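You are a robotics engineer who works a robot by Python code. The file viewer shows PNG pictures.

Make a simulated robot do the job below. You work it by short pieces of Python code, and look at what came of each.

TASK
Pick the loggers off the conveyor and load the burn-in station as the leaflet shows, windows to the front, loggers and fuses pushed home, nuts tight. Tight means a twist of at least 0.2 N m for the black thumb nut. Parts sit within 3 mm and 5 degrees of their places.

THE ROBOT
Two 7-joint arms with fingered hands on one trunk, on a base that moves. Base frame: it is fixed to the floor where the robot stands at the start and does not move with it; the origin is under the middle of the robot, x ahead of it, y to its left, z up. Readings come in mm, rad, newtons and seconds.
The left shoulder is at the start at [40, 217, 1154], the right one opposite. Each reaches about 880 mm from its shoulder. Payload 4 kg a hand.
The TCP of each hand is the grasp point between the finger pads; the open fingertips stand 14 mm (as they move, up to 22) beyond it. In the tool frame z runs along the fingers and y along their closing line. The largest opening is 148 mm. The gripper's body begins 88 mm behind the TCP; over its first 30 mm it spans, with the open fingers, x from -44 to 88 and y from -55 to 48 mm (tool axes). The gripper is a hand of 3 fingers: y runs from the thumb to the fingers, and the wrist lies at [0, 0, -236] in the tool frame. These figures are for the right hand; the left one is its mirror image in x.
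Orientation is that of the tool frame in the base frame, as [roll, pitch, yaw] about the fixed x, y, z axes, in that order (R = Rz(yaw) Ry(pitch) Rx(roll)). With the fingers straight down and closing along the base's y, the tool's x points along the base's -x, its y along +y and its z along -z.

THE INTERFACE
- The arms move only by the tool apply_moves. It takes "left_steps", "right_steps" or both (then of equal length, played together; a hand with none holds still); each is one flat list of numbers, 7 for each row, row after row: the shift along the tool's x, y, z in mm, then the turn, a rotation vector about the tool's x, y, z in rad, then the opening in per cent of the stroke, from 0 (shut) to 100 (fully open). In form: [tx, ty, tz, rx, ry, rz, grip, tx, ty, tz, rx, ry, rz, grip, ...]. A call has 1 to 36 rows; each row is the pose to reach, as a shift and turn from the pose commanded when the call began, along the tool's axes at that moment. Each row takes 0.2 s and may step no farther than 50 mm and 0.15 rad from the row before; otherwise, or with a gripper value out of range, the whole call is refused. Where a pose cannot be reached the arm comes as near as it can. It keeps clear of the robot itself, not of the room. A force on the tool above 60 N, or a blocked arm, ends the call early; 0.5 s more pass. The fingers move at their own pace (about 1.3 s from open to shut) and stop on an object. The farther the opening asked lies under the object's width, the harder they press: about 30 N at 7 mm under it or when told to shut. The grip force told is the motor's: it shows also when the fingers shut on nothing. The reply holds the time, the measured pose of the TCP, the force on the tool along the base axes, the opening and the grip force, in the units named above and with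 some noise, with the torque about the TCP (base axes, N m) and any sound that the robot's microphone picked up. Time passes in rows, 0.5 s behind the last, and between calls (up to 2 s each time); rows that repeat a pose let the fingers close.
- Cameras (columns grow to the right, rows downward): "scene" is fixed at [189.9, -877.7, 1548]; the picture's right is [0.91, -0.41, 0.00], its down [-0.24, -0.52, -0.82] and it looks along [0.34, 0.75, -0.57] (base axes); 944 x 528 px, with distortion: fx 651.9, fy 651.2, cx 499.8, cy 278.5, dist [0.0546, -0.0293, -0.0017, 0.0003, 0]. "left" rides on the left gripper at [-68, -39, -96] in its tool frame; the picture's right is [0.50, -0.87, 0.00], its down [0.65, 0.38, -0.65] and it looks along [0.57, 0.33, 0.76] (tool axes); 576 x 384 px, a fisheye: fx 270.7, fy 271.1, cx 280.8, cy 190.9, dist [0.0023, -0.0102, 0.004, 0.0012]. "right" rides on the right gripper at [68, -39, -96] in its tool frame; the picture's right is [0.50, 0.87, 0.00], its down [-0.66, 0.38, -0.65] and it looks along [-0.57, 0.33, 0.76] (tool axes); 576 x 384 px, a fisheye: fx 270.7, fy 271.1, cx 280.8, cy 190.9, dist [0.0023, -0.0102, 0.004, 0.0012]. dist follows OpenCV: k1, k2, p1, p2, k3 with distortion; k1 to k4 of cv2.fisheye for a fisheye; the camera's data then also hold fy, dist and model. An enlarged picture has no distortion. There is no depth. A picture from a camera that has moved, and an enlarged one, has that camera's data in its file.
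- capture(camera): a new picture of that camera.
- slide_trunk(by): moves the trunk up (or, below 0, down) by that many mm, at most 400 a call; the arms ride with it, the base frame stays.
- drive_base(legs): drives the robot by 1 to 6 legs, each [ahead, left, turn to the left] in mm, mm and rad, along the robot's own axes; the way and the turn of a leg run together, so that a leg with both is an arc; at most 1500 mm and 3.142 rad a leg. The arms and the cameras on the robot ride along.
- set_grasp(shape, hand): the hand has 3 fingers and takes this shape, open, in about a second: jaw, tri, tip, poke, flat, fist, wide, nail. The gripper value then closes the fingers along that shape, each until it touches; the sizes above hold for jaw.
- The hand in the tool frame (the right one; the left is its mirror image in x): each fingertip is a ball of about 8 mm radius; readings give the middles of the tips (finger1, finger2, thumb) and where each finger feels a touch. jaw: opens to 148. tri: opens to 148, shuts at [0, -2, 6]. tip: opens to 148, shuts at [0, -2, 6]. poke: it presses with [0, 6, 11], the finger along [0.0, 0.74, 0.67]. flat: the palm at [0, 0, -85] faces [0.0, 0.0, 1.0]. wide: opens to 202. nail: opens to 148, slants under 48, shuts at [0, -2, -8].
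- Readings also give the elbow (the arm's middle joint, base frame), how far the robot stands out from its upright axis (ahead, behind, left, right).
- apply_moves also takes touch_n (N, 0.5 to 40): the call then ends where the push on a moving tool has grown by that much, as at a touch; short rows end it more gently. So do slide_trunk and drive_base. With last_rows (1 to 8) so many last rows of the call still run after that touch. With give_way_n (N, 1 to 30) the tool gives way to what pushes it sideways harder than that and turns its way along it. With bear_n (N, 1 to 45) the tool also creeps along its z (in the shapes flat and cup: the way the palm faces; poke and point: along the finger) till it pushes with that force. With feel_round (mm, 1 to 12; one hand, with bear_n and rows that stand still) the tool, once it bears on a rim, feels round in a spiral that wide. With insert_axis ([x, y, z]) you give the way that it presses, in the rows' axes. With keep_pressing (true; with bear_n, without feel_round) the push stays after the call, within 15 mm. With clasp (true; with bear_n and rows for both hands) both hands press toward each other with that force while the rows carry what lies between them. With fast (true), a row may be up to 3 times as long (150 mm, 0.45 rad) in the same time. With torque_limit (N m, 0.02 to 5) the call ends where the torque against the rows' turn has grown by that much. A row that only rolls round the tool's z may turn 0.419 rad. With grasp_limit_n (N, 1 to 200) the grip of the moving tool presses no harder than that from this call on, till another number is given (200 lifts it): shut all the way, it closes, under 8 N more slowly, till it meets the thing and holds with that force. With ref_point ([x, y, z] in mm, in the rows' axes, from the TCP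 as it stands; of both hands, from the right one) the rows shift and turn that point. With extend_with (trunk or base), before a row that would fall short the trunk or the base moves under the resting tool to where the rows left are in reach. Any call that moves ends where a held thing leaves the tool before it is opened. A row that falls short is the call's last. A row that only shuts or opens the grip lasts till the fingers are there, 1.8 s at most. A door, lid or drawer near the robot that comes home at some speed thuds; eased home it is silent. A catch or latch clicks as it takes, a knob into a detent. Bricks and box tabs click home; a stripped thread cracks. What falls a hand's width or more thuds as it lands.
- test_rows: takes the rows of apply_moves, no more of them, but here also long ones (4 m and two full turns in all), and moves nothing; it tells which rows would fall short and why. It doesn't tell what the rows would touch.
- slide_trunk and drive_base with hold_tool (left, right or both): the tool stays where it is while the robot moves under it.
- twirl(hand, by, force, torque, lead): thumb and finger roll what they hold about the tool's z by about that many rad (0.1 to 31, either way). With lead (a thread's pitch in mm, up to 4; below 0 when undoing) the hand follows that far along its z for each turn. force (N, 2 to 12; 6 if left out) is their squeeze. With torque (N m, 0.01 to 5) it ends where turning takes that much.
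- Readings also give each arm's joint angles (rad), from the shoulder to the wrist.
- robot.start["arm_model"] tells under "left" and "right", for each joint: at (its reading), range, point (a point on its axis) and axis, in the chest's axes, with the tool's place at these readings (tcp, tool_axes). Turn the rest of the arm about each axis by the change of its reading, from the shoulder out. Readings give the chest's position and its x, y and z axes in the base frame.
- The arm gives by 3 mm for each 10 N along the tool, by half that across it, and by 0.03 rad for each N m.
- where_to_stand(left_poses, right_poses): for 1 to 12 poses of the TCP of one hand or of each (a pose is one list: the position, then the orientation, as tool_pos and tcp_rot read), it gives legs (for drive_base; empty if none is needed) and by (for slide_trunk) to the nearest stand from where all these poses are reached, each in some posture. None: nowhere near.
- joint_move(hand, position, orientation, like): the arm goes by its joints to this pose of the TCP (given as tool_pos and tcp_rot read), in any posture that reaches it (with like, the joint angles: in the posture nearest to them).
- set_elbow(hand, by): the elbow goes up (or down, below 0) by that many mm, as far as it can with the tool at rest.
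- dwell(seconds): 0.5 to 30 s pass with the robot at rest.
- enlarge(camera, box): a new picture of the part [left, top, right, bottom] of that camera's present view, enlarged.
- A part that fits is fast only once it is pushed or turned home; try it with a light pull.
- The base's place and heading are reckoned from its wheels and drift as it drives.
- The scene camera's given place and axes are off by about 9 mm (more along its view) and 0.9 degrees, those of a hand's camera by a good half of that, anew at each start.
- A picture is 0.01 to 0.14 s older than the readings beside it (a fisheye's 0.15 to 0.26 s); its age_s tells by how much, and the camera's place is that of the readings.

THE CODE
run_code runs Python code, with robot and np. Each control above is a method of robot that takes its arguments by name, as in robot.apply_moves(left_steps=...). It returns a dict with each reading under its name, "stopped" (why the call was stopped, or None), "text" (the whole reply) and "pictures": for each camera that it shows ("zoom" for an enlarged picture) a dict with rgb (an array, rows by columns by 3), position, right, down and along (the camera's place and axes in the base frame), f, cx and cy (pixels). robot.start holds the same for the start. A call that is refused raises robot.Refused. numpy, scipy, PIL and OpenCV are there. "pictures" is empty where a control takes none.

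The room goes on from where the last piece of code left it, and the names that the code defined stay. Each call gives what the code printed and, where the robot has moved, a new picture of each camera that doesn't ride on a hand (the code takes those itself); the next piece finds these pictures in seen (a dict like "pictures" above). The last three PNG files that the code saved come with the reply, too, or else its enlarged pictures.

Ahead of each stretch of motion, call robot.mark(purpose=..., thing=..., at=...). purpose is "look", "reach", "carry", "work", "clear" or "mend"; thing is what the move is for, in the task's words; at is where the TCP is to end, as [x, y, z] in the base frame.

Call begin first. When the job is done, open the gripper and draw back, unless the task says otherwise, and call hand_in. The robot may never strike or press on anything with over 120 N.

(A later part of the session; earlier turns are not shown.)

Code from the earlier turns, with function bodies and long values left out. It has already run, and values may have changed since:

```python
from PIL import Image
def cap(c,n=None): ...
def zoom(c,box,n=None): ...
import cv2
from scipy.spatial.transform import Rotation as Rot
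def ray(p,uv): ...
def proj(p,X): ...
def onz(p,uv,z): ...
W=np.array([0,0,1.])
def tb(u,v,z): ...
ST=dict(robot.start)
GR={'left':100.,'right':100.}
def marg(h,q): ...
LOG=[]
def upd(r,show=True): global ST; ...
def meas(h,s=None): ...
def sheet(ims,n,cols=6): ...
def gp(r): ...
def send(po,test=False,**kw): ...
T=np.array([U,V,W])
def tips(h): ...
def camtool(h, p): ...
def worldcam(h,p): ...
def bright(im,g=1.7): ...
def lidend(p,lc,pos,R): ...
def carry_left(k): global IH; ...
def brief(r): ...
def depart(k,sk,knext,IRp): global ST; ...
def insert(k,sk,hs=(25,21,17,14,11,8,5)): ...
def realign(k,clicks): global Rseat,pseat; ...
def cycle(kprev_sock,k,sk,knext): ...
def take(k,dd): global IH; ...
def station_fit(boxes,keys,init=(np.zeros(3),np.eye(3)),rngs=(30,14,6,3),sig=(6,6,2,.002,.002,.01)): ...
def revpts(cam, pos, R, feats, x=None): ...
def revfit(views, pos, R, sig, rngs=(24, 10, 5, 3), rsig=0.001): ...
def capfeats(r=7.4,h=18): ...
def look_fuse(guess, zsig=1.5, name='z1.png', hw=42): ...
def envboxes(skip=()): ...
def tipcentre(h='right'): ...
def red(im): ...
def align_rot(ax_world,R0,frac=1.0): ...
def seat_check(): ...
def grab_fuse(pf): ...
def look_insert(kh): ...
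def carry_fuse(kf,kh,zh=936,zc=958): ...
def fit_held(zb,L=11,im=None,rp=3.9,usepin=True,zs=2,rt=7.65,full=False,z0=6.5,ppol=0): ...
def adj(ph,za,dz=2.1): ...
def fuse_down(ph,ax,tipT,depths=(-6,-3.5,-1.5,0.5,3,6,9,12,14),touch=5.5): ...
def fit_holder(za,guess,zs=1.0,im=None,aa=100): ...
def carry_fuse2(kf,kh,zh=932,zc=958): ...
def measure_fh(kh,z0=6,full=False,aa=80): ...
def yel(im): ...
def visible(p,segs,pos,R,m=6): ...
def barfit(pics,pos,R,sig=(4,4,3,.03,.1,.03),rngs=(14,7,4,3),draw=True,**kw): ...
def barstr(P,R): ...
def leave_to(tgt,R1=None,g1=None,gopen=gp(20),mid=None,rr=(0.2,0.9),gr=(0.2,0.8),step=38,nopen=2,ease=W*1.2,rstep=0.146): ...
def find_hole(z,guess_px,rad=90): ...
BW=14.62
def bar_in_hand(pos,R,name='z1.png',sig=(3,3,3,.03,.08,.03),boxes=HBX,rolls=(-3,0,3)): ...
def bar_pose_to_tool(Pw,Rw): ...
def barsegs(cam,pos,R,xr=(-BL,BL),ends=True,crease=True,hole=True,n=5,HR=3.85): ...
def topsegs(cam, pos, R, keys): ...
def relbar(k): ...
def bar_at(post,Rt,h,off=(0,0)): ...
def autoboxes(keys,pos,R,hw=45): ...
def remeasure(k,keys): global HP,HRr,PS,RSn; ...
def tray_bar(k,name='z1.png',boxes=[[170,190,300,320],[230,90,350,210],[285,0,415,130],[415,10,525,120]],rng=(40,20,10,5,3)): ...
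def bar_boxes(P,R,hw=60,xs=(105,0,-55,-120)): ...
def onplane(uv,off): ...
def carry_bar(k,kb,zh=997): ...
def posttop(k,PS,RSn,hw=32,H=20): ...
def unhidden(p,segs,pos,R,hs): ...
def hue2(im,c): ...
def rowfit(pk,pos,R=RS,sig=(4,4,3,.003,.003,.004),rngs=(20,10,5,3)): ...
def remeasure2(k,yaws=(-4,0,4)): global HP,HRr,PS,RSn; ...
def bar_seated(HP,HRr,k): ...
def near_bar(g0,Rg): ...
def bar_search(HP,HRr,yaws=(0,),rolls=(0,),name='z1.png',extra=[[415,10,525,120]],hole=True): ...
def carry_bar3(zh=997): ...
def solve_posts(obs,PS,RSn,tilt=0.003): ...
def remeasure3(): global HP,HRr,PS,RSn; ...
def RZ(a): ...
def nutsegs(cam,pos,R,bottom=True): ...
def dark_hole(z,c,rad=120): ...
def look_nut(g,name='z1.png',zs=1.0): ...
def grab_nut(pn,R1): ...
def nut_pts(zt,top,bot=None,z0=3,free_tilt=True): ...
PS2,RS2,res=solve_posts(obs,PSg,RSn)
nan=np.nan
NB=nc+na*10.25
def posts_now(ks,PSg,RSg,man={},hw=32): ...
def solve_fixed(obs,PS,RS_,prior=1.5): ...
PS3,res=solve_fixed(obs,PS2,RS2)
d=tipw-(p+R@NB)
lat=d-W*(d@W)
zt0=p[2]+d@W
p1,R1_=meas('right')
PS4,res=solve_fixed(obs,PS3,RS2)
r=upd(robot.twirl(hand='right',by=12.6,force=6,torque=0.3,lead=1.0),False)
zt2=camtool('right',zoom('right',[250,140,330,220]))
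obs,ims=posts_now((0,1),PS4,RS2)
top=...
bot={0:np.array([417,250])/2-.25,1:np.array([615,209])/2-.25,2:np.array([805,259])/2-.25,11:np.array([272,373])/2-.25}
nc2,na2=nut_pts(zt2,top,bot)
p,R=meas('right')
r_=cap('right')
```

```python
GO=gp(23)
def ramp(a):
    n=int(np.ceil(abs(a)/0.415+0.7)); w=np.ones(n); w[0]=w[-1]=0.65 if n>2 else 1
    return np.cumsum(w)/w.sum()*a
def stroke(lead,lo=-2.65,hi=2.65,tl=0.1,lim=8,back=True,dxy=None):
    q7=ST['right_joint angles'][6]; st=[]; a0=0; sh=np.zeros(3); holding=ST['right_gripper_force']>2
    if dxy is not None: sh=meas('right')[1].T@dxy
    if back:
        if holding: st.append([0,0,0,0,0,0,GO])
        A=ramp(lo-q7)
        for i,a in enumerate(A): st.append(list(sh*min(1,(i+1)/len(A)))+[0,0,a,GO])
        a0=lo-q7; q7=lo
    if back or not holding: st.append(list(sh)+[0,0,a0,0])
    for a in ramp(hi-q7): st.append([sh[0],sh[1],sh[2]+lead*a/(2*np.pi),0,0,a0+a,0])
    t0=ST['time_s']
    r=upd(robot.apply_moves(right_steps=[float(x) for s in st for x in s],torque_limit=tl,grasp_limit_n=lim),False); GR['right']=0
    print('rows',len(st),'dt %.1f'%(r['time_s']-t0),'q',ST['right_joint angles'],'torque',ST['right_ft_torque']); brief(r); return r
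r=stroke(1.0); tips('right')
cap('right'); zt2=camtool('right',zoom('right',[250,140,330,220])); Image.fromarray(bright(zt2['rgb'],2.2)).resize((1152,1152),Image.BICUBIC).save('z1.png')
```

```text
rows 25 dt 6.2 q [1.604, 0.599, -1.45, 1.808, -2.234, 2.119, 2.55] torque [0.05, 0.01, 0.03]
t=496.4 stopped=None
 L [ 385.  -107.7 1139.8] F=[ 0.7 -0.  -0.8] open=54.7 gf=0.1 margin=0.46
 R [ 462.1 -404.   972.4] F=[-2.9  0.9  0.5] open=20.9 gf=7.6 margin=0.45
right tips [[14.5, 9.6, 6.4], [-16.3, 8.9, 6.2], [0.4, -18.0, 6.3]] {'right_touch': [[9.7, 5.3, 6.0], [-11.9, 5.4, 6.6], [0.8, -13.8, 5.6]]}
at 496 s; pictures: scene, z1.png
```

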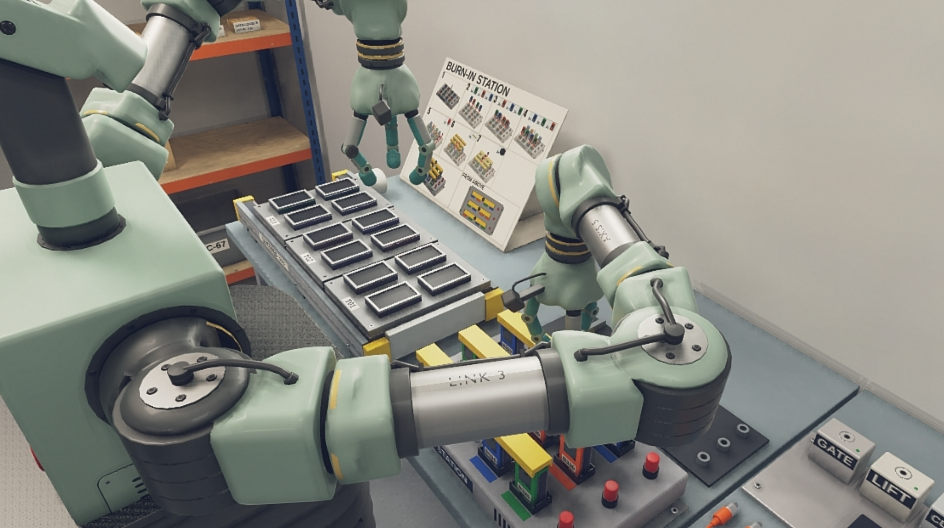

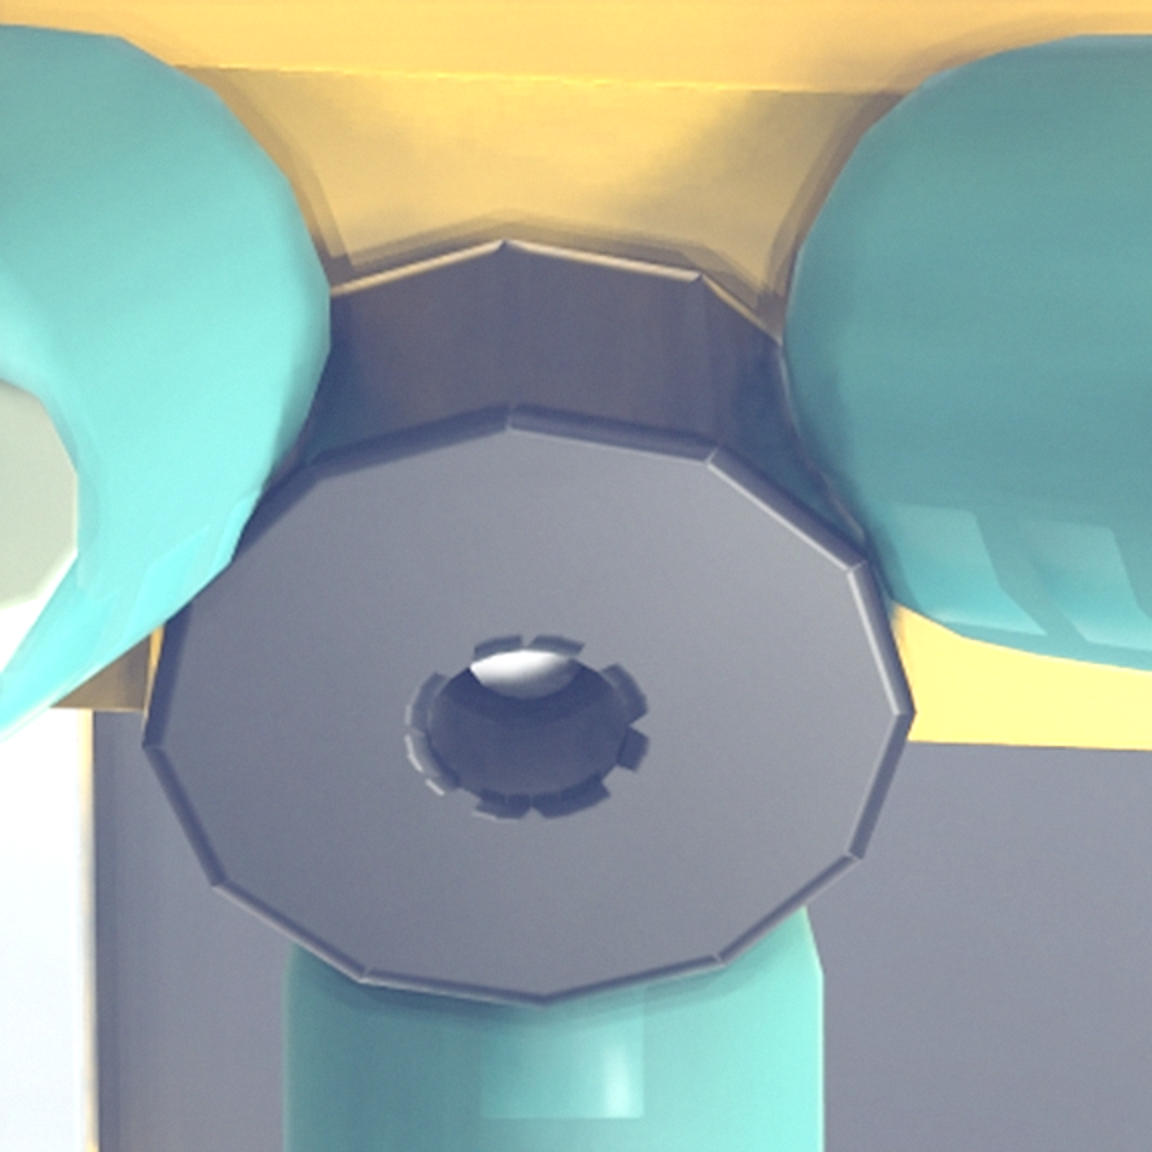

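```python
top=np.array([(511,412),(718,451),(863,563),(915,713),(862,857),(725,965),(544,1005),(362,981),(213,887),(143,745),(nan,nan),(nan,nan)])/2-0.25
bot={0:np.array([507,240])/2-.25,1:np.array([702,273])/2-.25}
nc2,na2=nut_pts(zt2,top,bot); p,R=meas('right'); print('nut top uvz',T@(p+R@nc2))
def tipdepth(zt,nc,px,rr=2.0):
    o,d=ray(zt,np.array(px,float)); best=None
    for dep in np.arange(-4,8,0.05):
        X=o+d*(nc[2]+dep-o[2])/d[2]; e=(X-nc)[:2]@(d[:2]/np.linalg.norm(d[:2]))-rr
        if best is None or abs(e)<best[0]: best=(abs(e),dep)
    return best[1]
print('tip depth below nut top',tipdepth(zt2,nc2,np.array([525,697])/2-.25)); print(ST['right_elbow'])
```

```text
nut top in tool [-3.18 -0.18 -1.45] axis [-0.08  0.62] rms 0.8
nut top uvz [ 464.84 -405.56  973.83]
tip depth below nut top 4.449999999999971
[466.8, -566.7, 1177.2]
at 496 s; pictures: none, as the robot has not moved
```

```python
def fz(): return np.array(ST['right_ft_force'])
def run(n,lead,**kw):
    for i in range(n):
        r=stroke(lead,**kw)
        if r['stopped'] or np.linalg.norm(fz())>7 or marg('right',np.array(ST['right_joint angles']))<0.1: break
    tips('right'); print(ST['right_elbow']); cap('right'); z=camtool('right',zoom('right',[250,140,330,220])); Image.fromarray(bright(z['rgb'],2.2)).resize((1152,1152),Image.BICUBIC).save('z1.png'); return z
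zt2=run(3,0.55)
```

```text
rows 30 dt 8.0 q [1.606, 0.602, -1.456, 1.81, -2.232, 2.119, 2.63] torque [-0.09, 0.09, 0.15]
t=504.4 stopped=stopped in row 30 (right hand): the torque grew by the amount asked; the commanded pose is now the measured one
 L [ 385.  -110.9 1140.6] F=[-0.1  0.4 -0.7] open=54.7 gf=0.1 margin=0.45
 R [ 461.5 -408.   972.6] F=[-5.5 -2.6  1.1] open=19.7 gf=7.4 margin=0.37
right tips [[19.0, 0.3, 5.1], [-17.2, 9.1, 5.4], [-0.2, -16.6, 6.3]] {'right_touch': [[15.9, 2.9, 13.6], [-11.2, 8.2, 6.4], [1.6, -12.4, 9.1]]}
[466.7, -568.4, 1174.4]
at 504 s; pictures: scene, z1.png
```

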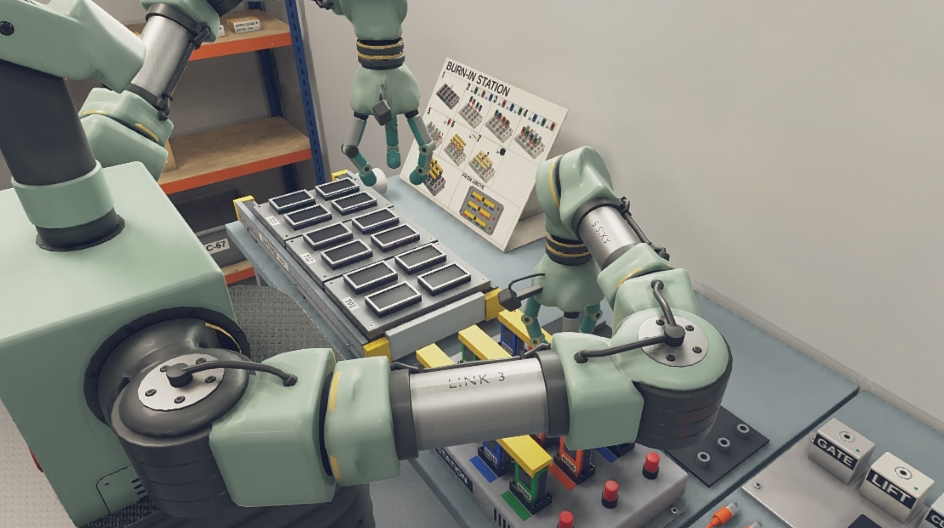

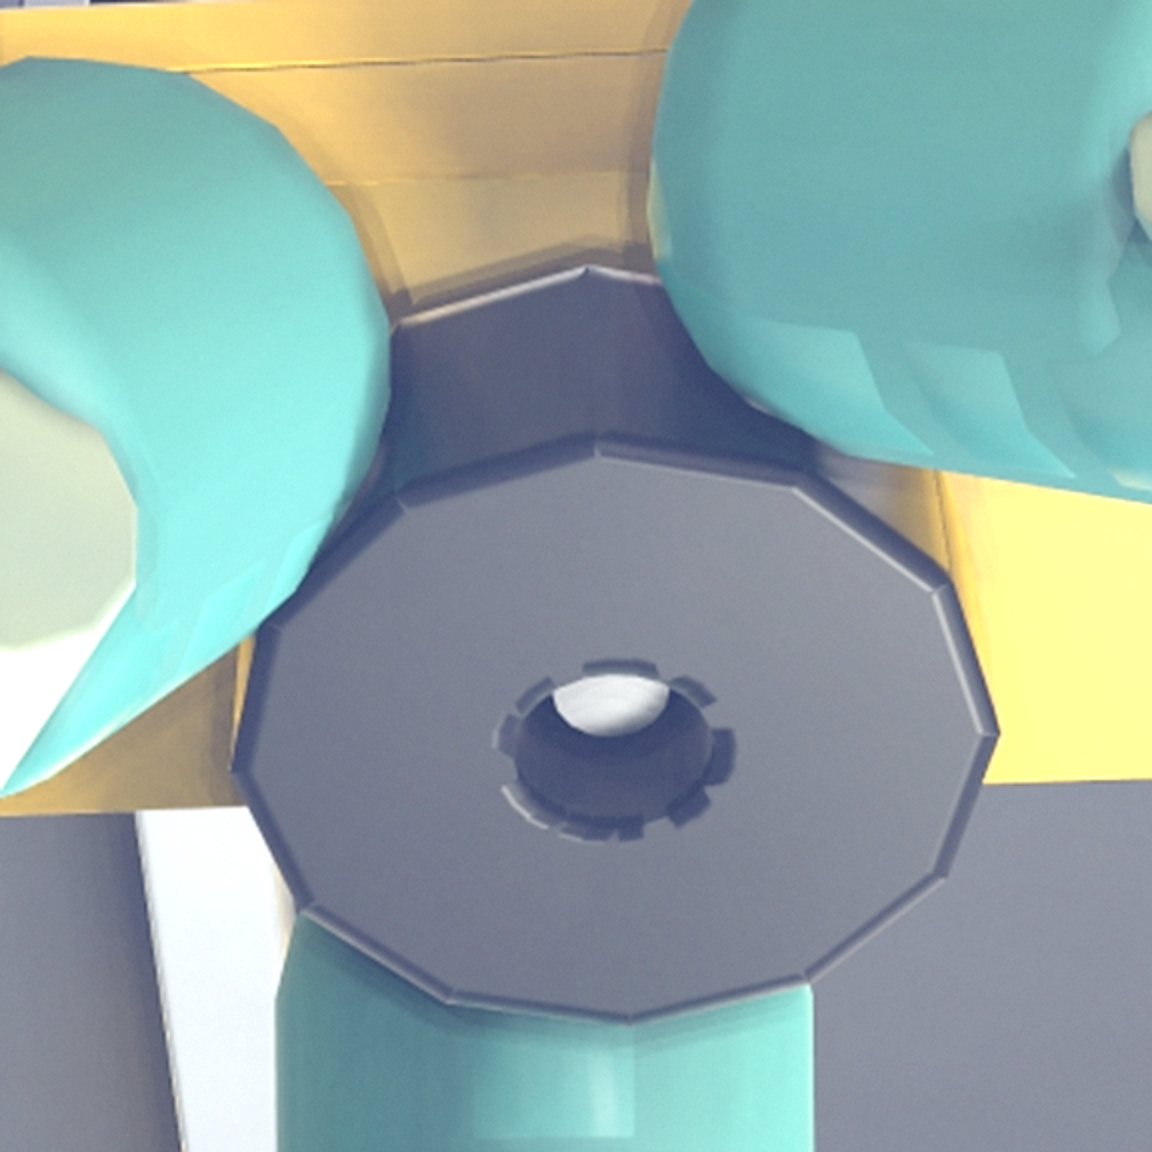

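```python
top=np.array([(396,492),(596,437),(803,474),(948,585),(999,735),(948,879),(808,982),(631,1025),(448,1003),(299,912),(231,770),(nan,nan)])/2-0.25
bot={1:np.array([588,266])/2-.25}
nc2,na2=nut_pts(zt2,top,bot); p,R=meas('right'); print('nut top uvz',T@(p+R@nc2)); print('tip depth',tipdepth(zt2,nc2,np.array([613,737])/2-.25))
for l in LOG[-5:]:
    print(l['time_s'],{k:l[k] for k in l if k.startswith(('chest','robot x','left_tool_pos','left_joint','right_tcp'))})
CB=np.array([-1.7,1.0,0]); print('offset nut-TCP uvz',T@(R@(nc2-CB)))
r_=cap('right'); Image.fromarray(bright(r_['rgb'],1.6)).resize((1152,768)).save('r.png')
```

```text
nut top in tool [-2.72  2.93 -1.32] axis [-0.2   1.13] rms 0.9
nut top uvz [ 465.41 -406.97  973.86]
tip depth 3.4999999999999734
448.0 {'left_tool_pos': [399.0, -26.2, 1139.8], 'left_joint angles': [2.332, 0.585, -1.883, 1.888, -1.518, 1.836, -2.546], 'right_tcp_rot': [-3.14, -0.002, 1.433], 'robot x, y, heading': [31.0, -263.8, 0.221], 'chest position': [34.9, -256.5, 1158.8], 'chest axes': [[0.9754, 0.2203, -0.0045], [-0.2203, 0.9754, 0.0], [0.0044, 0.0009, 1.0]]}
450.2 {'left_tool_pos': [398.9, -26.6, 1139.9], 'left_joint angles': [2.332, 0.585, -1.883, 1.888, -1.518, 1.836, -2.546], 'right_tcp_rot': [-3.14, -0.002, 1.433], 'robot x, y, heading': [31.0, -263.8, 0.221], 'chest position': [34.9, -256.8, 1158.8], 'chest axes': [[0.9754, 0.2202, -0.0043], [-0.2202, 0.9754, 0.0003], [0.0043, 0.0006, 1.0]]}
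490.2 {'left_tool_pos': [399.0, -26.2, 1139.9], 'left_joint angles': [2.332, 0.585, -1.883, 1.888, -1.518, 1.836, -2.546], 'right_tcp_rot': [3.141, -0.014, -1.742], 'robot x, y, heading': [31.0, -263.8, 0.221], 'chest position': [35.0, -256.5, 1158.8], 'chest axes': [[0.9754, 0.2203, -0.0045], [-0.2203, 0.9754, 0.0], [0.0044, 0.001, 1.0]]}
496.4 {'left_tool_pos': [398.9, -25.9, 1139.8], 'left_joint angles': [2.332, 0.583, -1.883, 1.888, -1.518, 1.836, -2.546], 'right_tcp_rot': [-3.129, -0.006, 2.873], 'robot x, y, heading': [31.0, -263.7, 0.221], 'chest position': [34.7, -256.2, 1158.8], 'chest axes': [[0.9754, 0.2204, -0.0043], [-0.2204, 0.9754, -0.0002], [0.0042, 0.0012, 1.0]]}
504.4 {'left_tool_pos': [399.6, -29.1, 1140.6], 'left_joint angles': [2.332, 0.583, -1.883, 1.887, -1.52, 1.836, -2.548], 'right_tcp_rot': [-3.123, -0.005, 2.789], 'robot x, y, heading': [31.0, -263.8, 0.221], 'chest position': [34.6, -258.0, 1159.4], 'chest axes': [[0.9754, 0.2203, -0.0035], [-0.2203, 0.9754, 0.0005], [0.0035, 0.0003, 1.0]]}
offset nut-TCP uvz [1.91 1.12 1.28]
at 504 s; pictures: r.png
```

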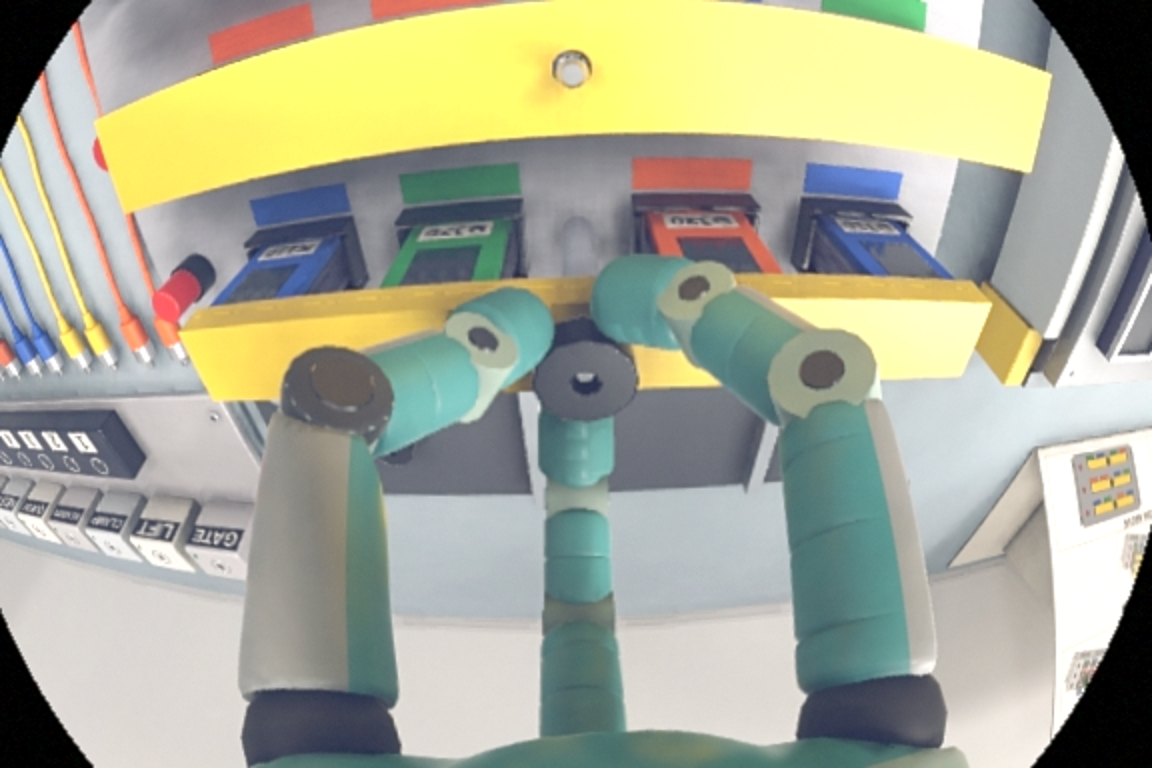

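```python
def level(R):
    z=R[:,2]; ax=np.cross(z,-W); return Rot.from_rotvec(ax).as_matrix()@R
def windback(tgt,lo=-2.65,g=GO):
    p,R=meas('right'); q7=ST['right_joint angles'][6]; Rl=level(R); sh=R.T@(tgt-p); D=Rot.from_matrix(R.T@Rl)
    st=[[0,0,0,0,0,0,g],list(sh)+list(D.as_rotvec())+[g]]
    for a in ramp(lo-q7): st.append(list(sh)+list((D*Rot.from_rotvec([0,0,a])).as_rotvec())+[g])
    r=upd(robot.apply_moves(right_steps=[float(x) for s in st for x in s]),False); GR['right']=g; brief(r); print(ST['right_joint angles'],ST['right_tcp_rot']); return r
def nutview():
    cap('right'); z=camtool('right',zoom('right',[250,140,330,220])); Image.fromarray(bright(z['rgb'],2.2)).resize((1152,1152),Image.BICUBIC).save('z1.png'); return z
robot.mark(purpose='work',thing='black thumb nut',at=[float(x) for x in tb(463.3,-405.7,974.6)])
r=windback(tb(463.3,-405.7,974.7)); tips('right'); zt2=nutview()
r_=cap('right'); Image.fromarray(bright(r_['rgb'],1.6)).resize((1152,768)).save('r.png')
```

```text
t=509.3 stopped=None
 L [ 385.1 -108.4 1140.6] F=[ 0.  -1.3 -0.1] open=54.7 gf=0.1 margin=0.46
 R [ 465.9 -402.   975.1] F=[-0.4  0.2  0.1] open=31.0 gf=0.0 margin=0.54
[1.953, 0.569, -1.951, 1.817, -1.77, 1.585, -2.457] [3.137, -0.007, 1.795]
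right tips [[19.7, 12.5, 6.3], [-20.2, 11.3, 6.6], [0.2, -23.5, 6.1]] {'right_touch': [[15.9, 2.9, 13.6], [-11.2, 8.2, 6.4], [1.6, -12.4, 9.1]]}
at 509 s; pictures: scene, z1.png, r.png
```

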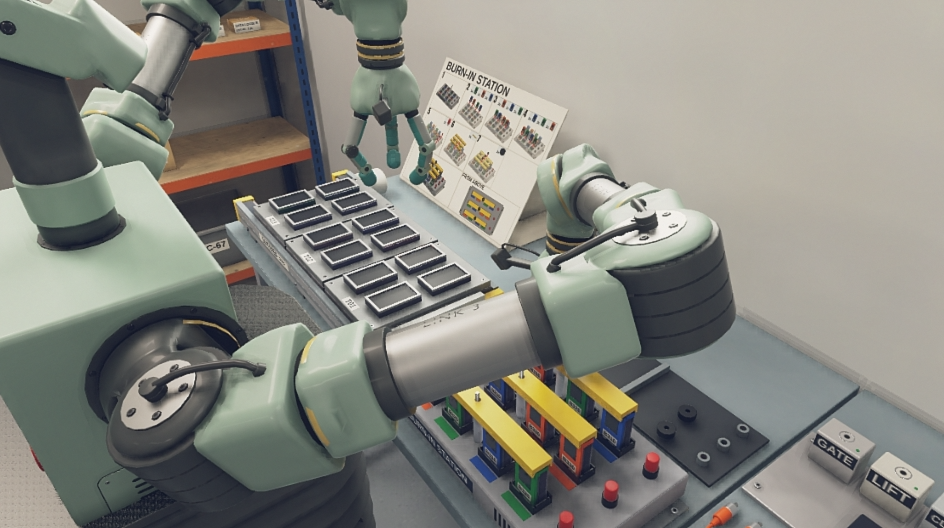

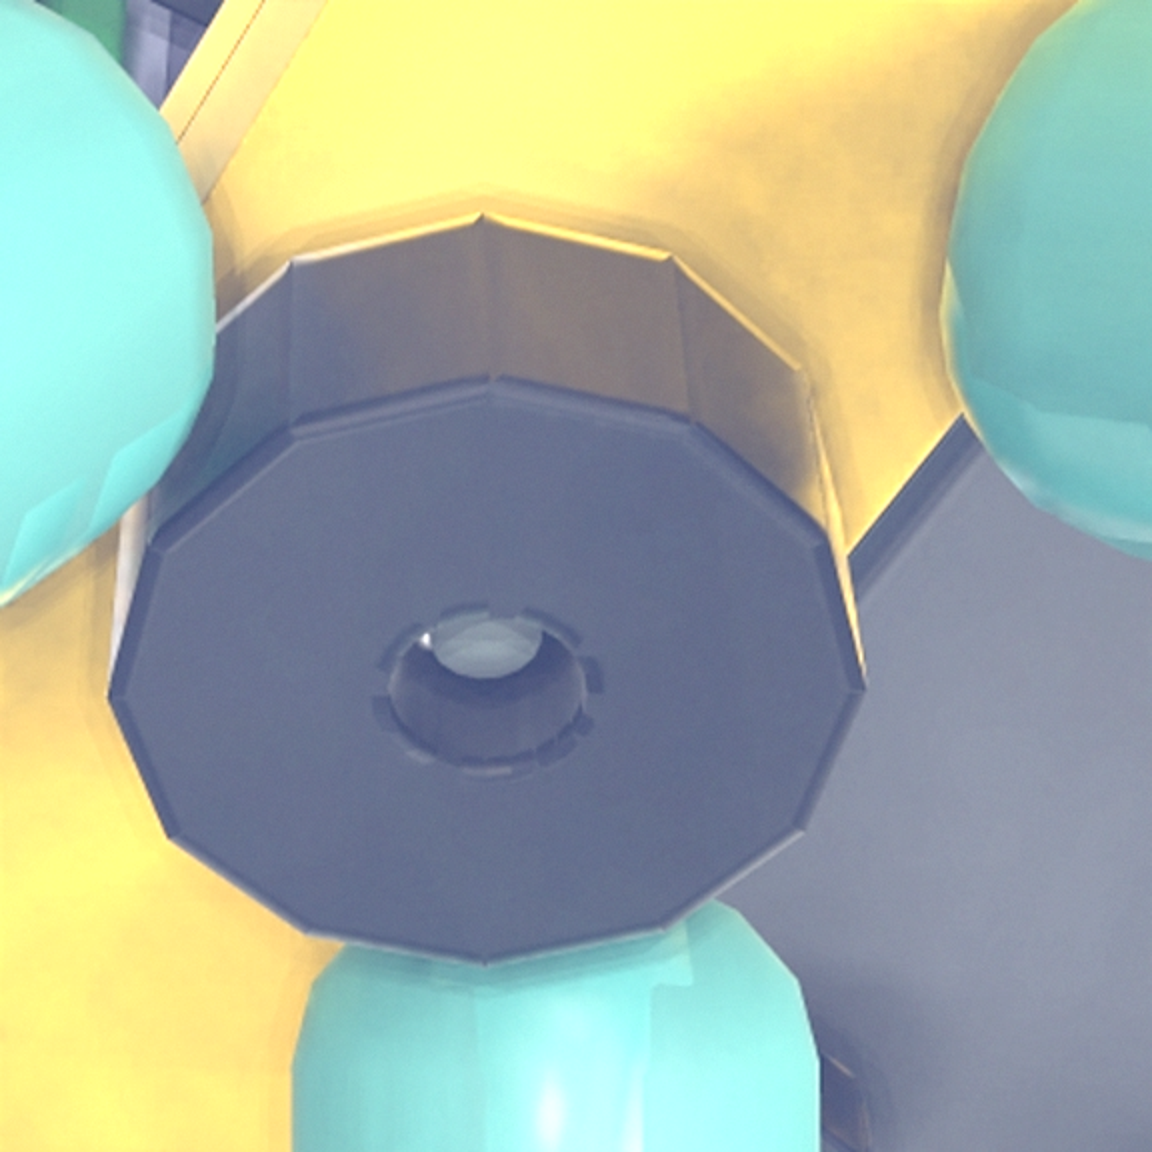

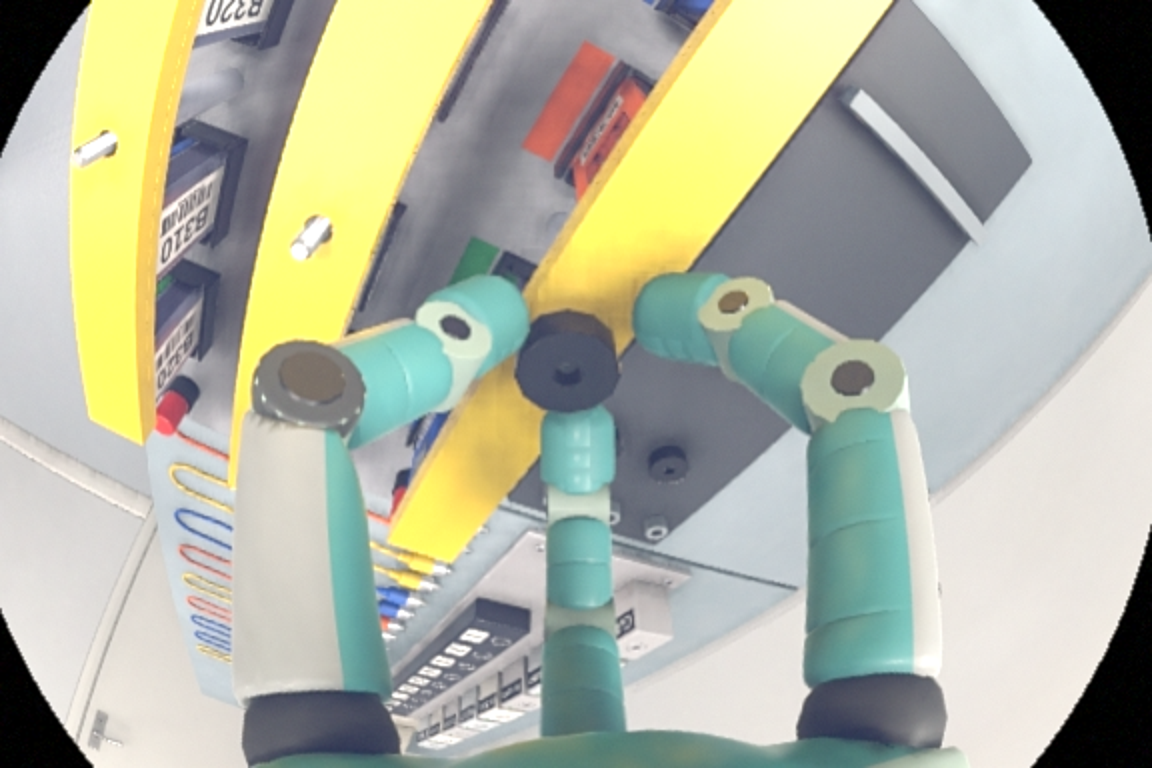

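```python
top=np.array([(289,429),(493,382),(693,418),(823,535),(866,690),(805,833),(667,931),(485,966),(306,934),(168,837),(108,695),(151,546)])/2-0.25
bot={0:np.array([291,261])/2-.25,1:np.array([483,213])/2-.25,2:np.array([672,254])/2-.25}
nc2,na2=nut_pts(zt2,top,bot); p,R=meas('right'); print('nut top uvz',T@(p+R@nc2)); print('tip depth',tipdepth(zt2,nc2,np.array([487,679])/2-.25))
print('offset nut-TCP uvz',T@(R@(nc2-CB)))
obs,ims=posts_now((0,1),PS4,RS2); PS5,res=solve_fixed(obs,PS4,RS2); print(T@(PS5+RS2@[0,0,20]),res); sheet(ims,'z2.png',2)
fw=worldcam('right',r_); im=bright(fw['rgb'],1.3); big=cv2.resize(im,(1728,1152),interpolation=cv2.INTER_CUBIC)
for k in range(3):
    for su in(-14.5,14.5):
        X=np.array([PS5+RS2@[(k-2)*70+su,v,8.2] for v in np.arange(-125,126,4)])
        for x,y in proj(fw,X)*3+1: cv2.circle(big,(int(x),int(y)),2,(255,0,255),-1)
Image.fromarray(big).save('r.png')
```

```text
nut top in tool [-4.53 -0.89  1.47] axis [-0.83 -0.39] rms 0.9
nut top uvz [ 465.05 -406.53  973.59]
tip depth 3.4999999999999734
offset nut-TCP uvz [-1.84 -2.85 -1.5 ]
post 0 tip rel. model [3.38 3.   0.  ] score 4.3
post 1 tip rel. model [0.02 0.7  0.  ] score 10.1
[ 463.78 -408.91  967.49] [-0.3  -1.13 -2.31 -3.3   5.92  0.86 -1.41]
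at 509 s; pictures: z2.png, r.png
```

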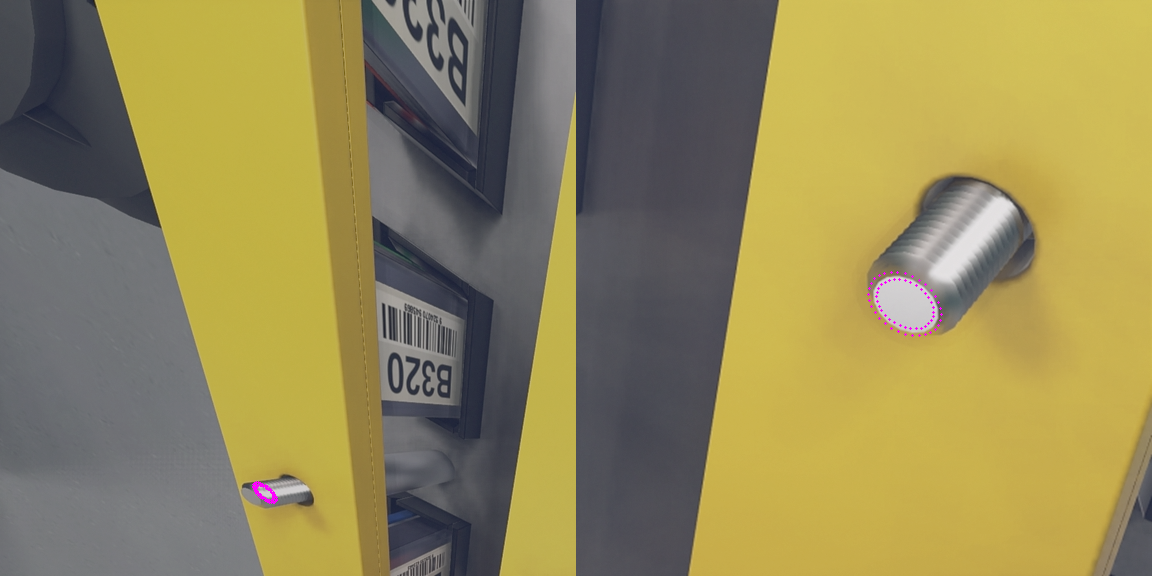

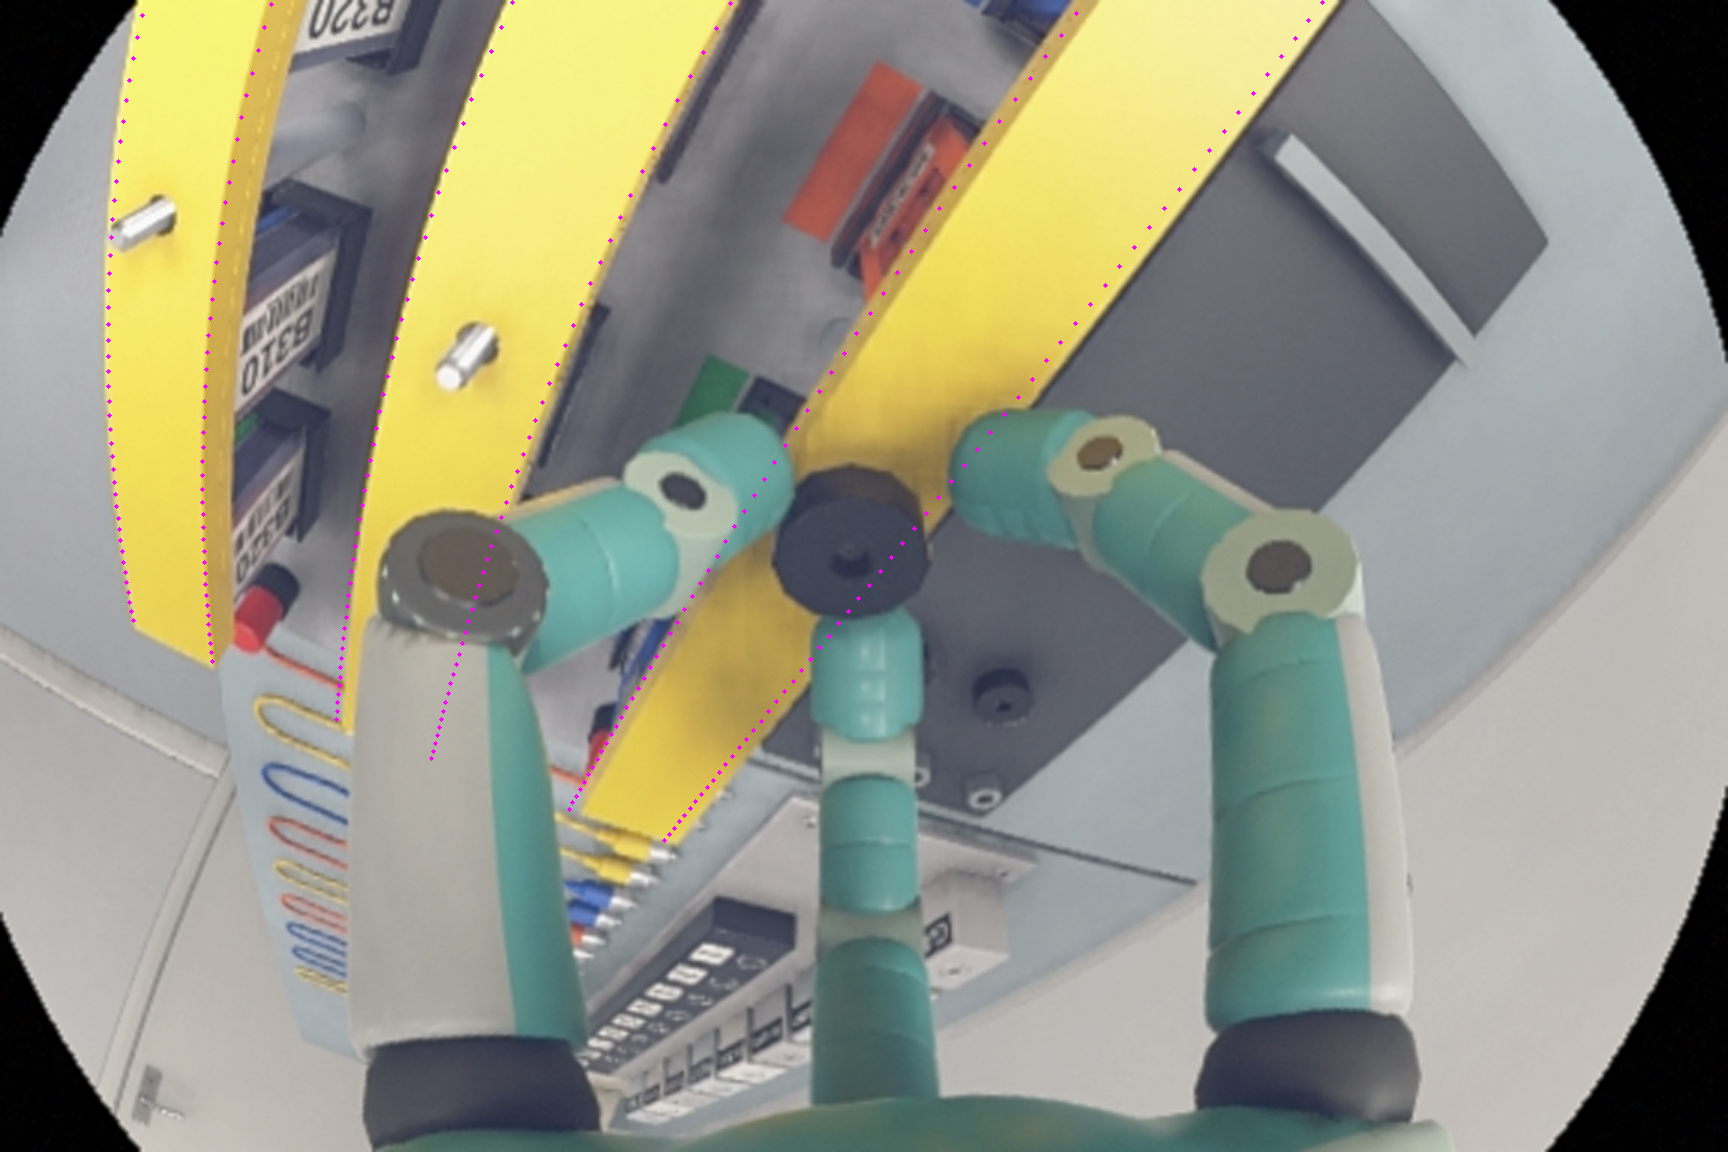

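```python
def stroke(lead=0,lo=-2.65,hi=2.65,tl=0.1,lim=8,back=True,dxy=None):
    q7=ST['right_joint angles'][6]; st=[]; a0=0; sh=np.zeros(3); holding=ST['right_gripper_force']>2
    if dxy is not None: sh=meas('right')[1].T@dxy
    if back and holding: st.append([0,0,0,0,0,0,GO])
    if dxy is not None: st.append(list(sh)+[0,0,0,GO])
    if back:
        for a in ramp(lo-q7): st.append(list(sh)+[0,0,a,GO])
        a0=lo-q7; q7=lo
    if back or not holding: st.append(list(sh)+[0,0,a0,0])
    for a in ramp(hi-q7): st.append([sh[0],sh[1],sh[2]+lead*a/(2*np.pi),0,0,a0+a,0])
    t0=ST['time_s']
    r=upd(robot.apply_moves(right_steps=[float(x) for s in st for x in s],torque_limit=tl,grasp_limit_n=lim),False); GR['right']=0
    print('rows',len(st),'dt %.1f'%(r['time_s']-t0),'q',ST['right_joint angles'],'torque',ST['right_ft_torque']); brief(r); tips('right'); return r
r=stroke(0,back=False,hi=2.75,dxy=tb(-1.9,-2.9,-0.4)); zt2=nutview()
```

```text
rows 16 dt 3.7 q [1.74, 0.616, -1.644, 1.829, -2.044, 1.894, 1.176] torque [0.0, 0.04, 0.07]
t=513.0 stopped=stopped in row 14 (right hand): the torque grew by the amount asked; the commanded pose is now the measured one
 L [ 385.2 -110.6 1140.6] F=[-0.  -0.1 -0.4] open=54.7 gf=0.0 margin=0.45
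 R [ 461.2 -406.3  973.8] F=[-4.3 -2.1  1. ] open=22.4 gf=8.0 margin=0.68
right tips [[11.8, 11.0, 4.6], [-13.7, 11.2, 5.6], [0.4, -18.6, 5.0]] {'right_touch': [[6.5, 7.2, 3.7], [-10.5, 8.0, 6.5], [0.5, -13.0, 5.2]]}
at 513 s; pictures: scene, z1.png
```

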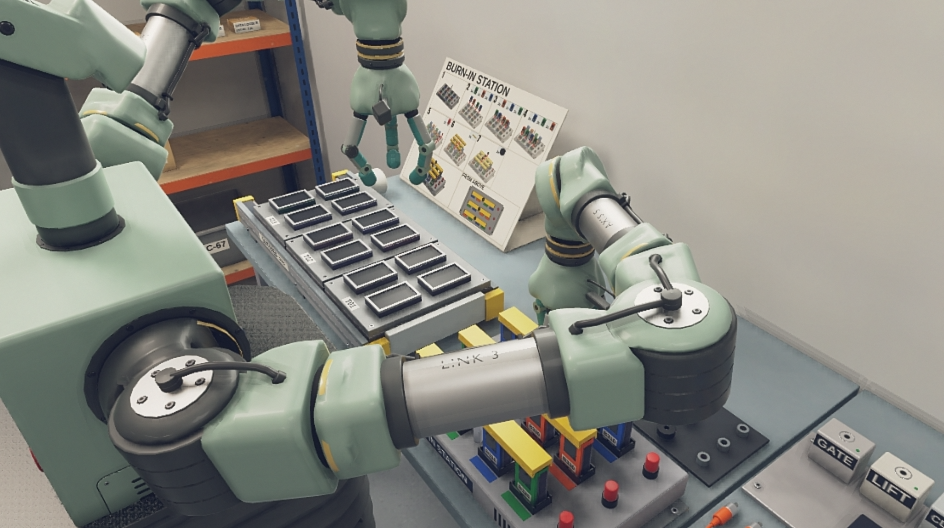

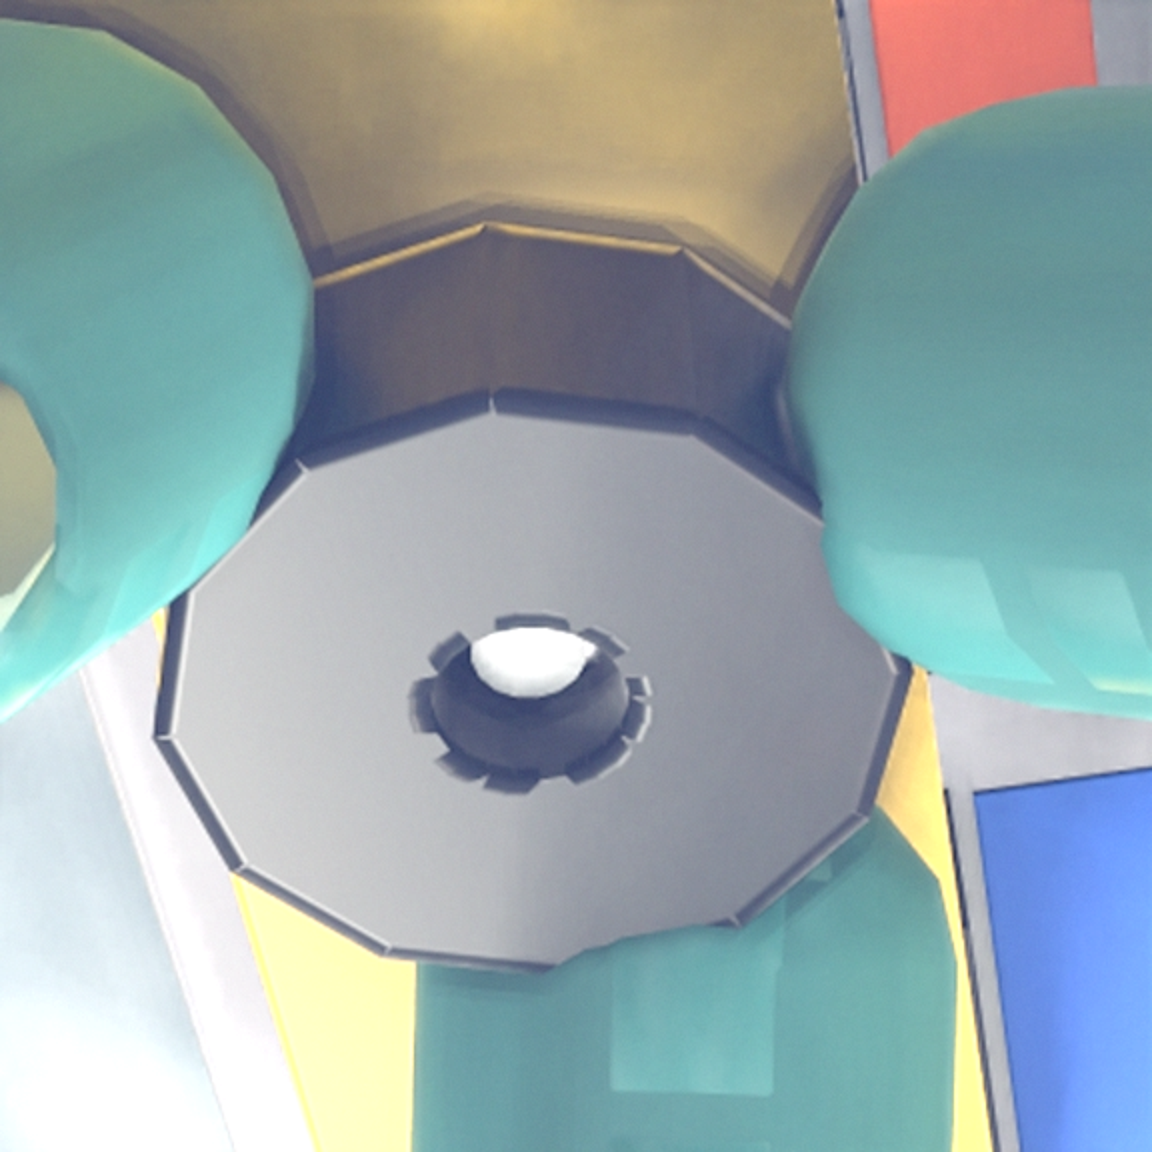

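```python
top=np.array([(296,459),(492,398),(697,423),(nan,nan),(912,672),(869,820),(739,927),(nan,nan),(385,955),(234,872),(153,738),(nan,nan)])/2-0.25
bot={1:np.array([487,223])/2-.25,2:np.array([684,247])/2-.25}
nc2,na2=nut_pts(zt2,top,bot); print('tip depth',tipdepth(zt2,nc2,np.array([530,697])/2-.25))
Le=np.array([(155,615),(236,877),(315,1148)])/2-.25; Re=np.array([(833,0),(861,180),(929,680),(988,1148)])/2-.25
for zz_ in (12,16,20,24):
    A=np.array([onz(zt2,x,zz_) for x in Le]); B=np.array([onz(zt2,x,zz_) for x in Re]); e=B[-1]-B[0]; e/=np.linalg.norm(e); n=np.array([-e[1],e[0],0]); print(zz_,np.round((A-B[0])@n,2),np.round((nc2-B[0])@n,2))
print(BW)
z=zoom('left',[168,279,186,297]); a=np.array(Image.fromarray(bright(z['rgb'],1.8)).rotate(200,resample=Image.BICUBIC))
z=zoom('scene',[650,395,705,450]); sheet([cv2.resize(a,(576,576)),cv2.resize(bright(z['rgb'],2.6),(576,576))],'z2.png',2)
```

```text
nut top in tool [-3.59  0.22  0.46] axis [0.54 0.07] rms 0.8
tip depth 3.1999999999999744
12 [27.93 27.86 27.98] 13.56
16 [28.94 28.87 28.99] 13.62
20 [29.94 29.87 29.99] 13.68
24 [30.95 30.87 31.  ] 13.73
14.62
at 513 s; pictures: z2.png
```

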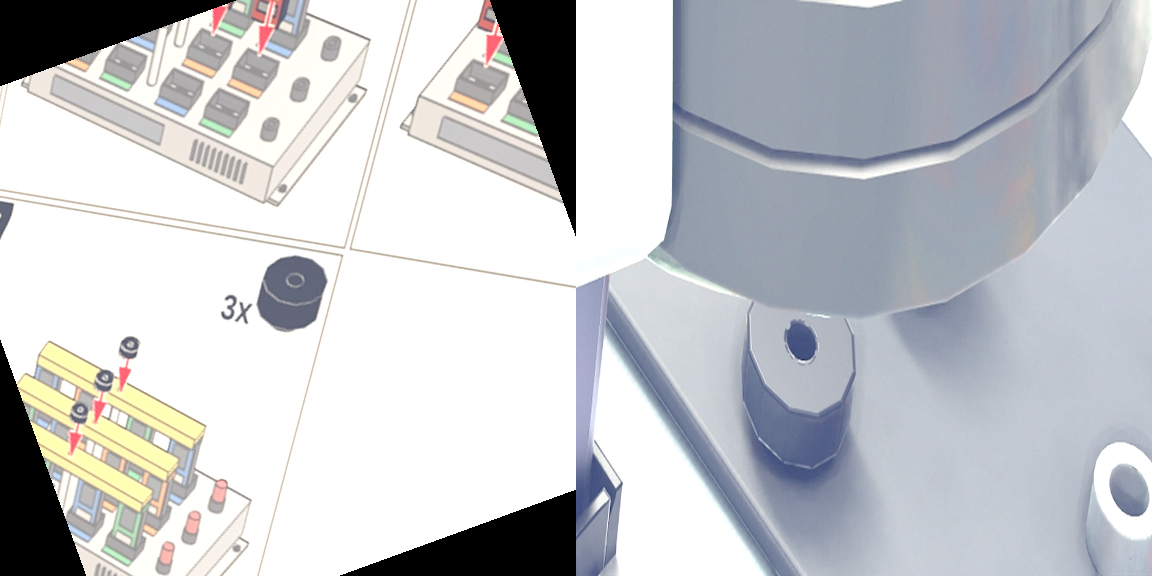

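```python
def tighten(tl,sh=np.zeros(3),amax=0.9,da=0.04,lim=30):
    p,R=meas('right'); s=R.T@sh; st=[list(s)+[0,0,0,0]]*3+[list(s)+[0,0,a,0] for a in np.arange(da,amax+1e-6,da)]
    q0=ST['right_joint angles'][6]; y0=ST['right_tcp_rot'][2]
    r=upd(robot.apply_moves(right_steps=[float(x) for s_ in st for x in s_],torque_limit=tl,grasp_limit_n=lim),False); GR['right']=0
    brief(r); tips('right'); print('turned',y0-ST['right_tcp_rot'][2],'q7',ST['right_joint angles'][6],'torque',ST['right_ft_torque'],'force',ST['right_ft_force']); return r
r=tighten(0.22,tb(1.5,0.5,0.3)); zt3=nutview()
```

```text
t=515.8 stopped=stopped in row 8 (right hand): the torque grew by the amount asked; the commanded pose is now the measured one
 L [ 385.4 -109.2 1140. ] F=[0.4 0.  0.3] open=54.7 gf=0.1 margin=0.45
 R [ 461.8 -405.9  973.1] F=[-2.5  0.7  0. ] open=22.4 gf=29.5 margin=0.69
right tips [[13.6, 9.6, 3.9], [-10.8, 11.4, 5.5], [-0.2, -18.3, 5.4]] {'right_touch': [[8.9, 7.0, 3.8], [-9.3, 7.5, 4.9], [1.8, -14.1, 4.9]]}
turned 0.14900000000000024 q7 1.318 torque [-0.01, 0.01, 0.29] force [-2.6, 0.2, 0.0]
at 516 s; pictures: scene, z1.png
```

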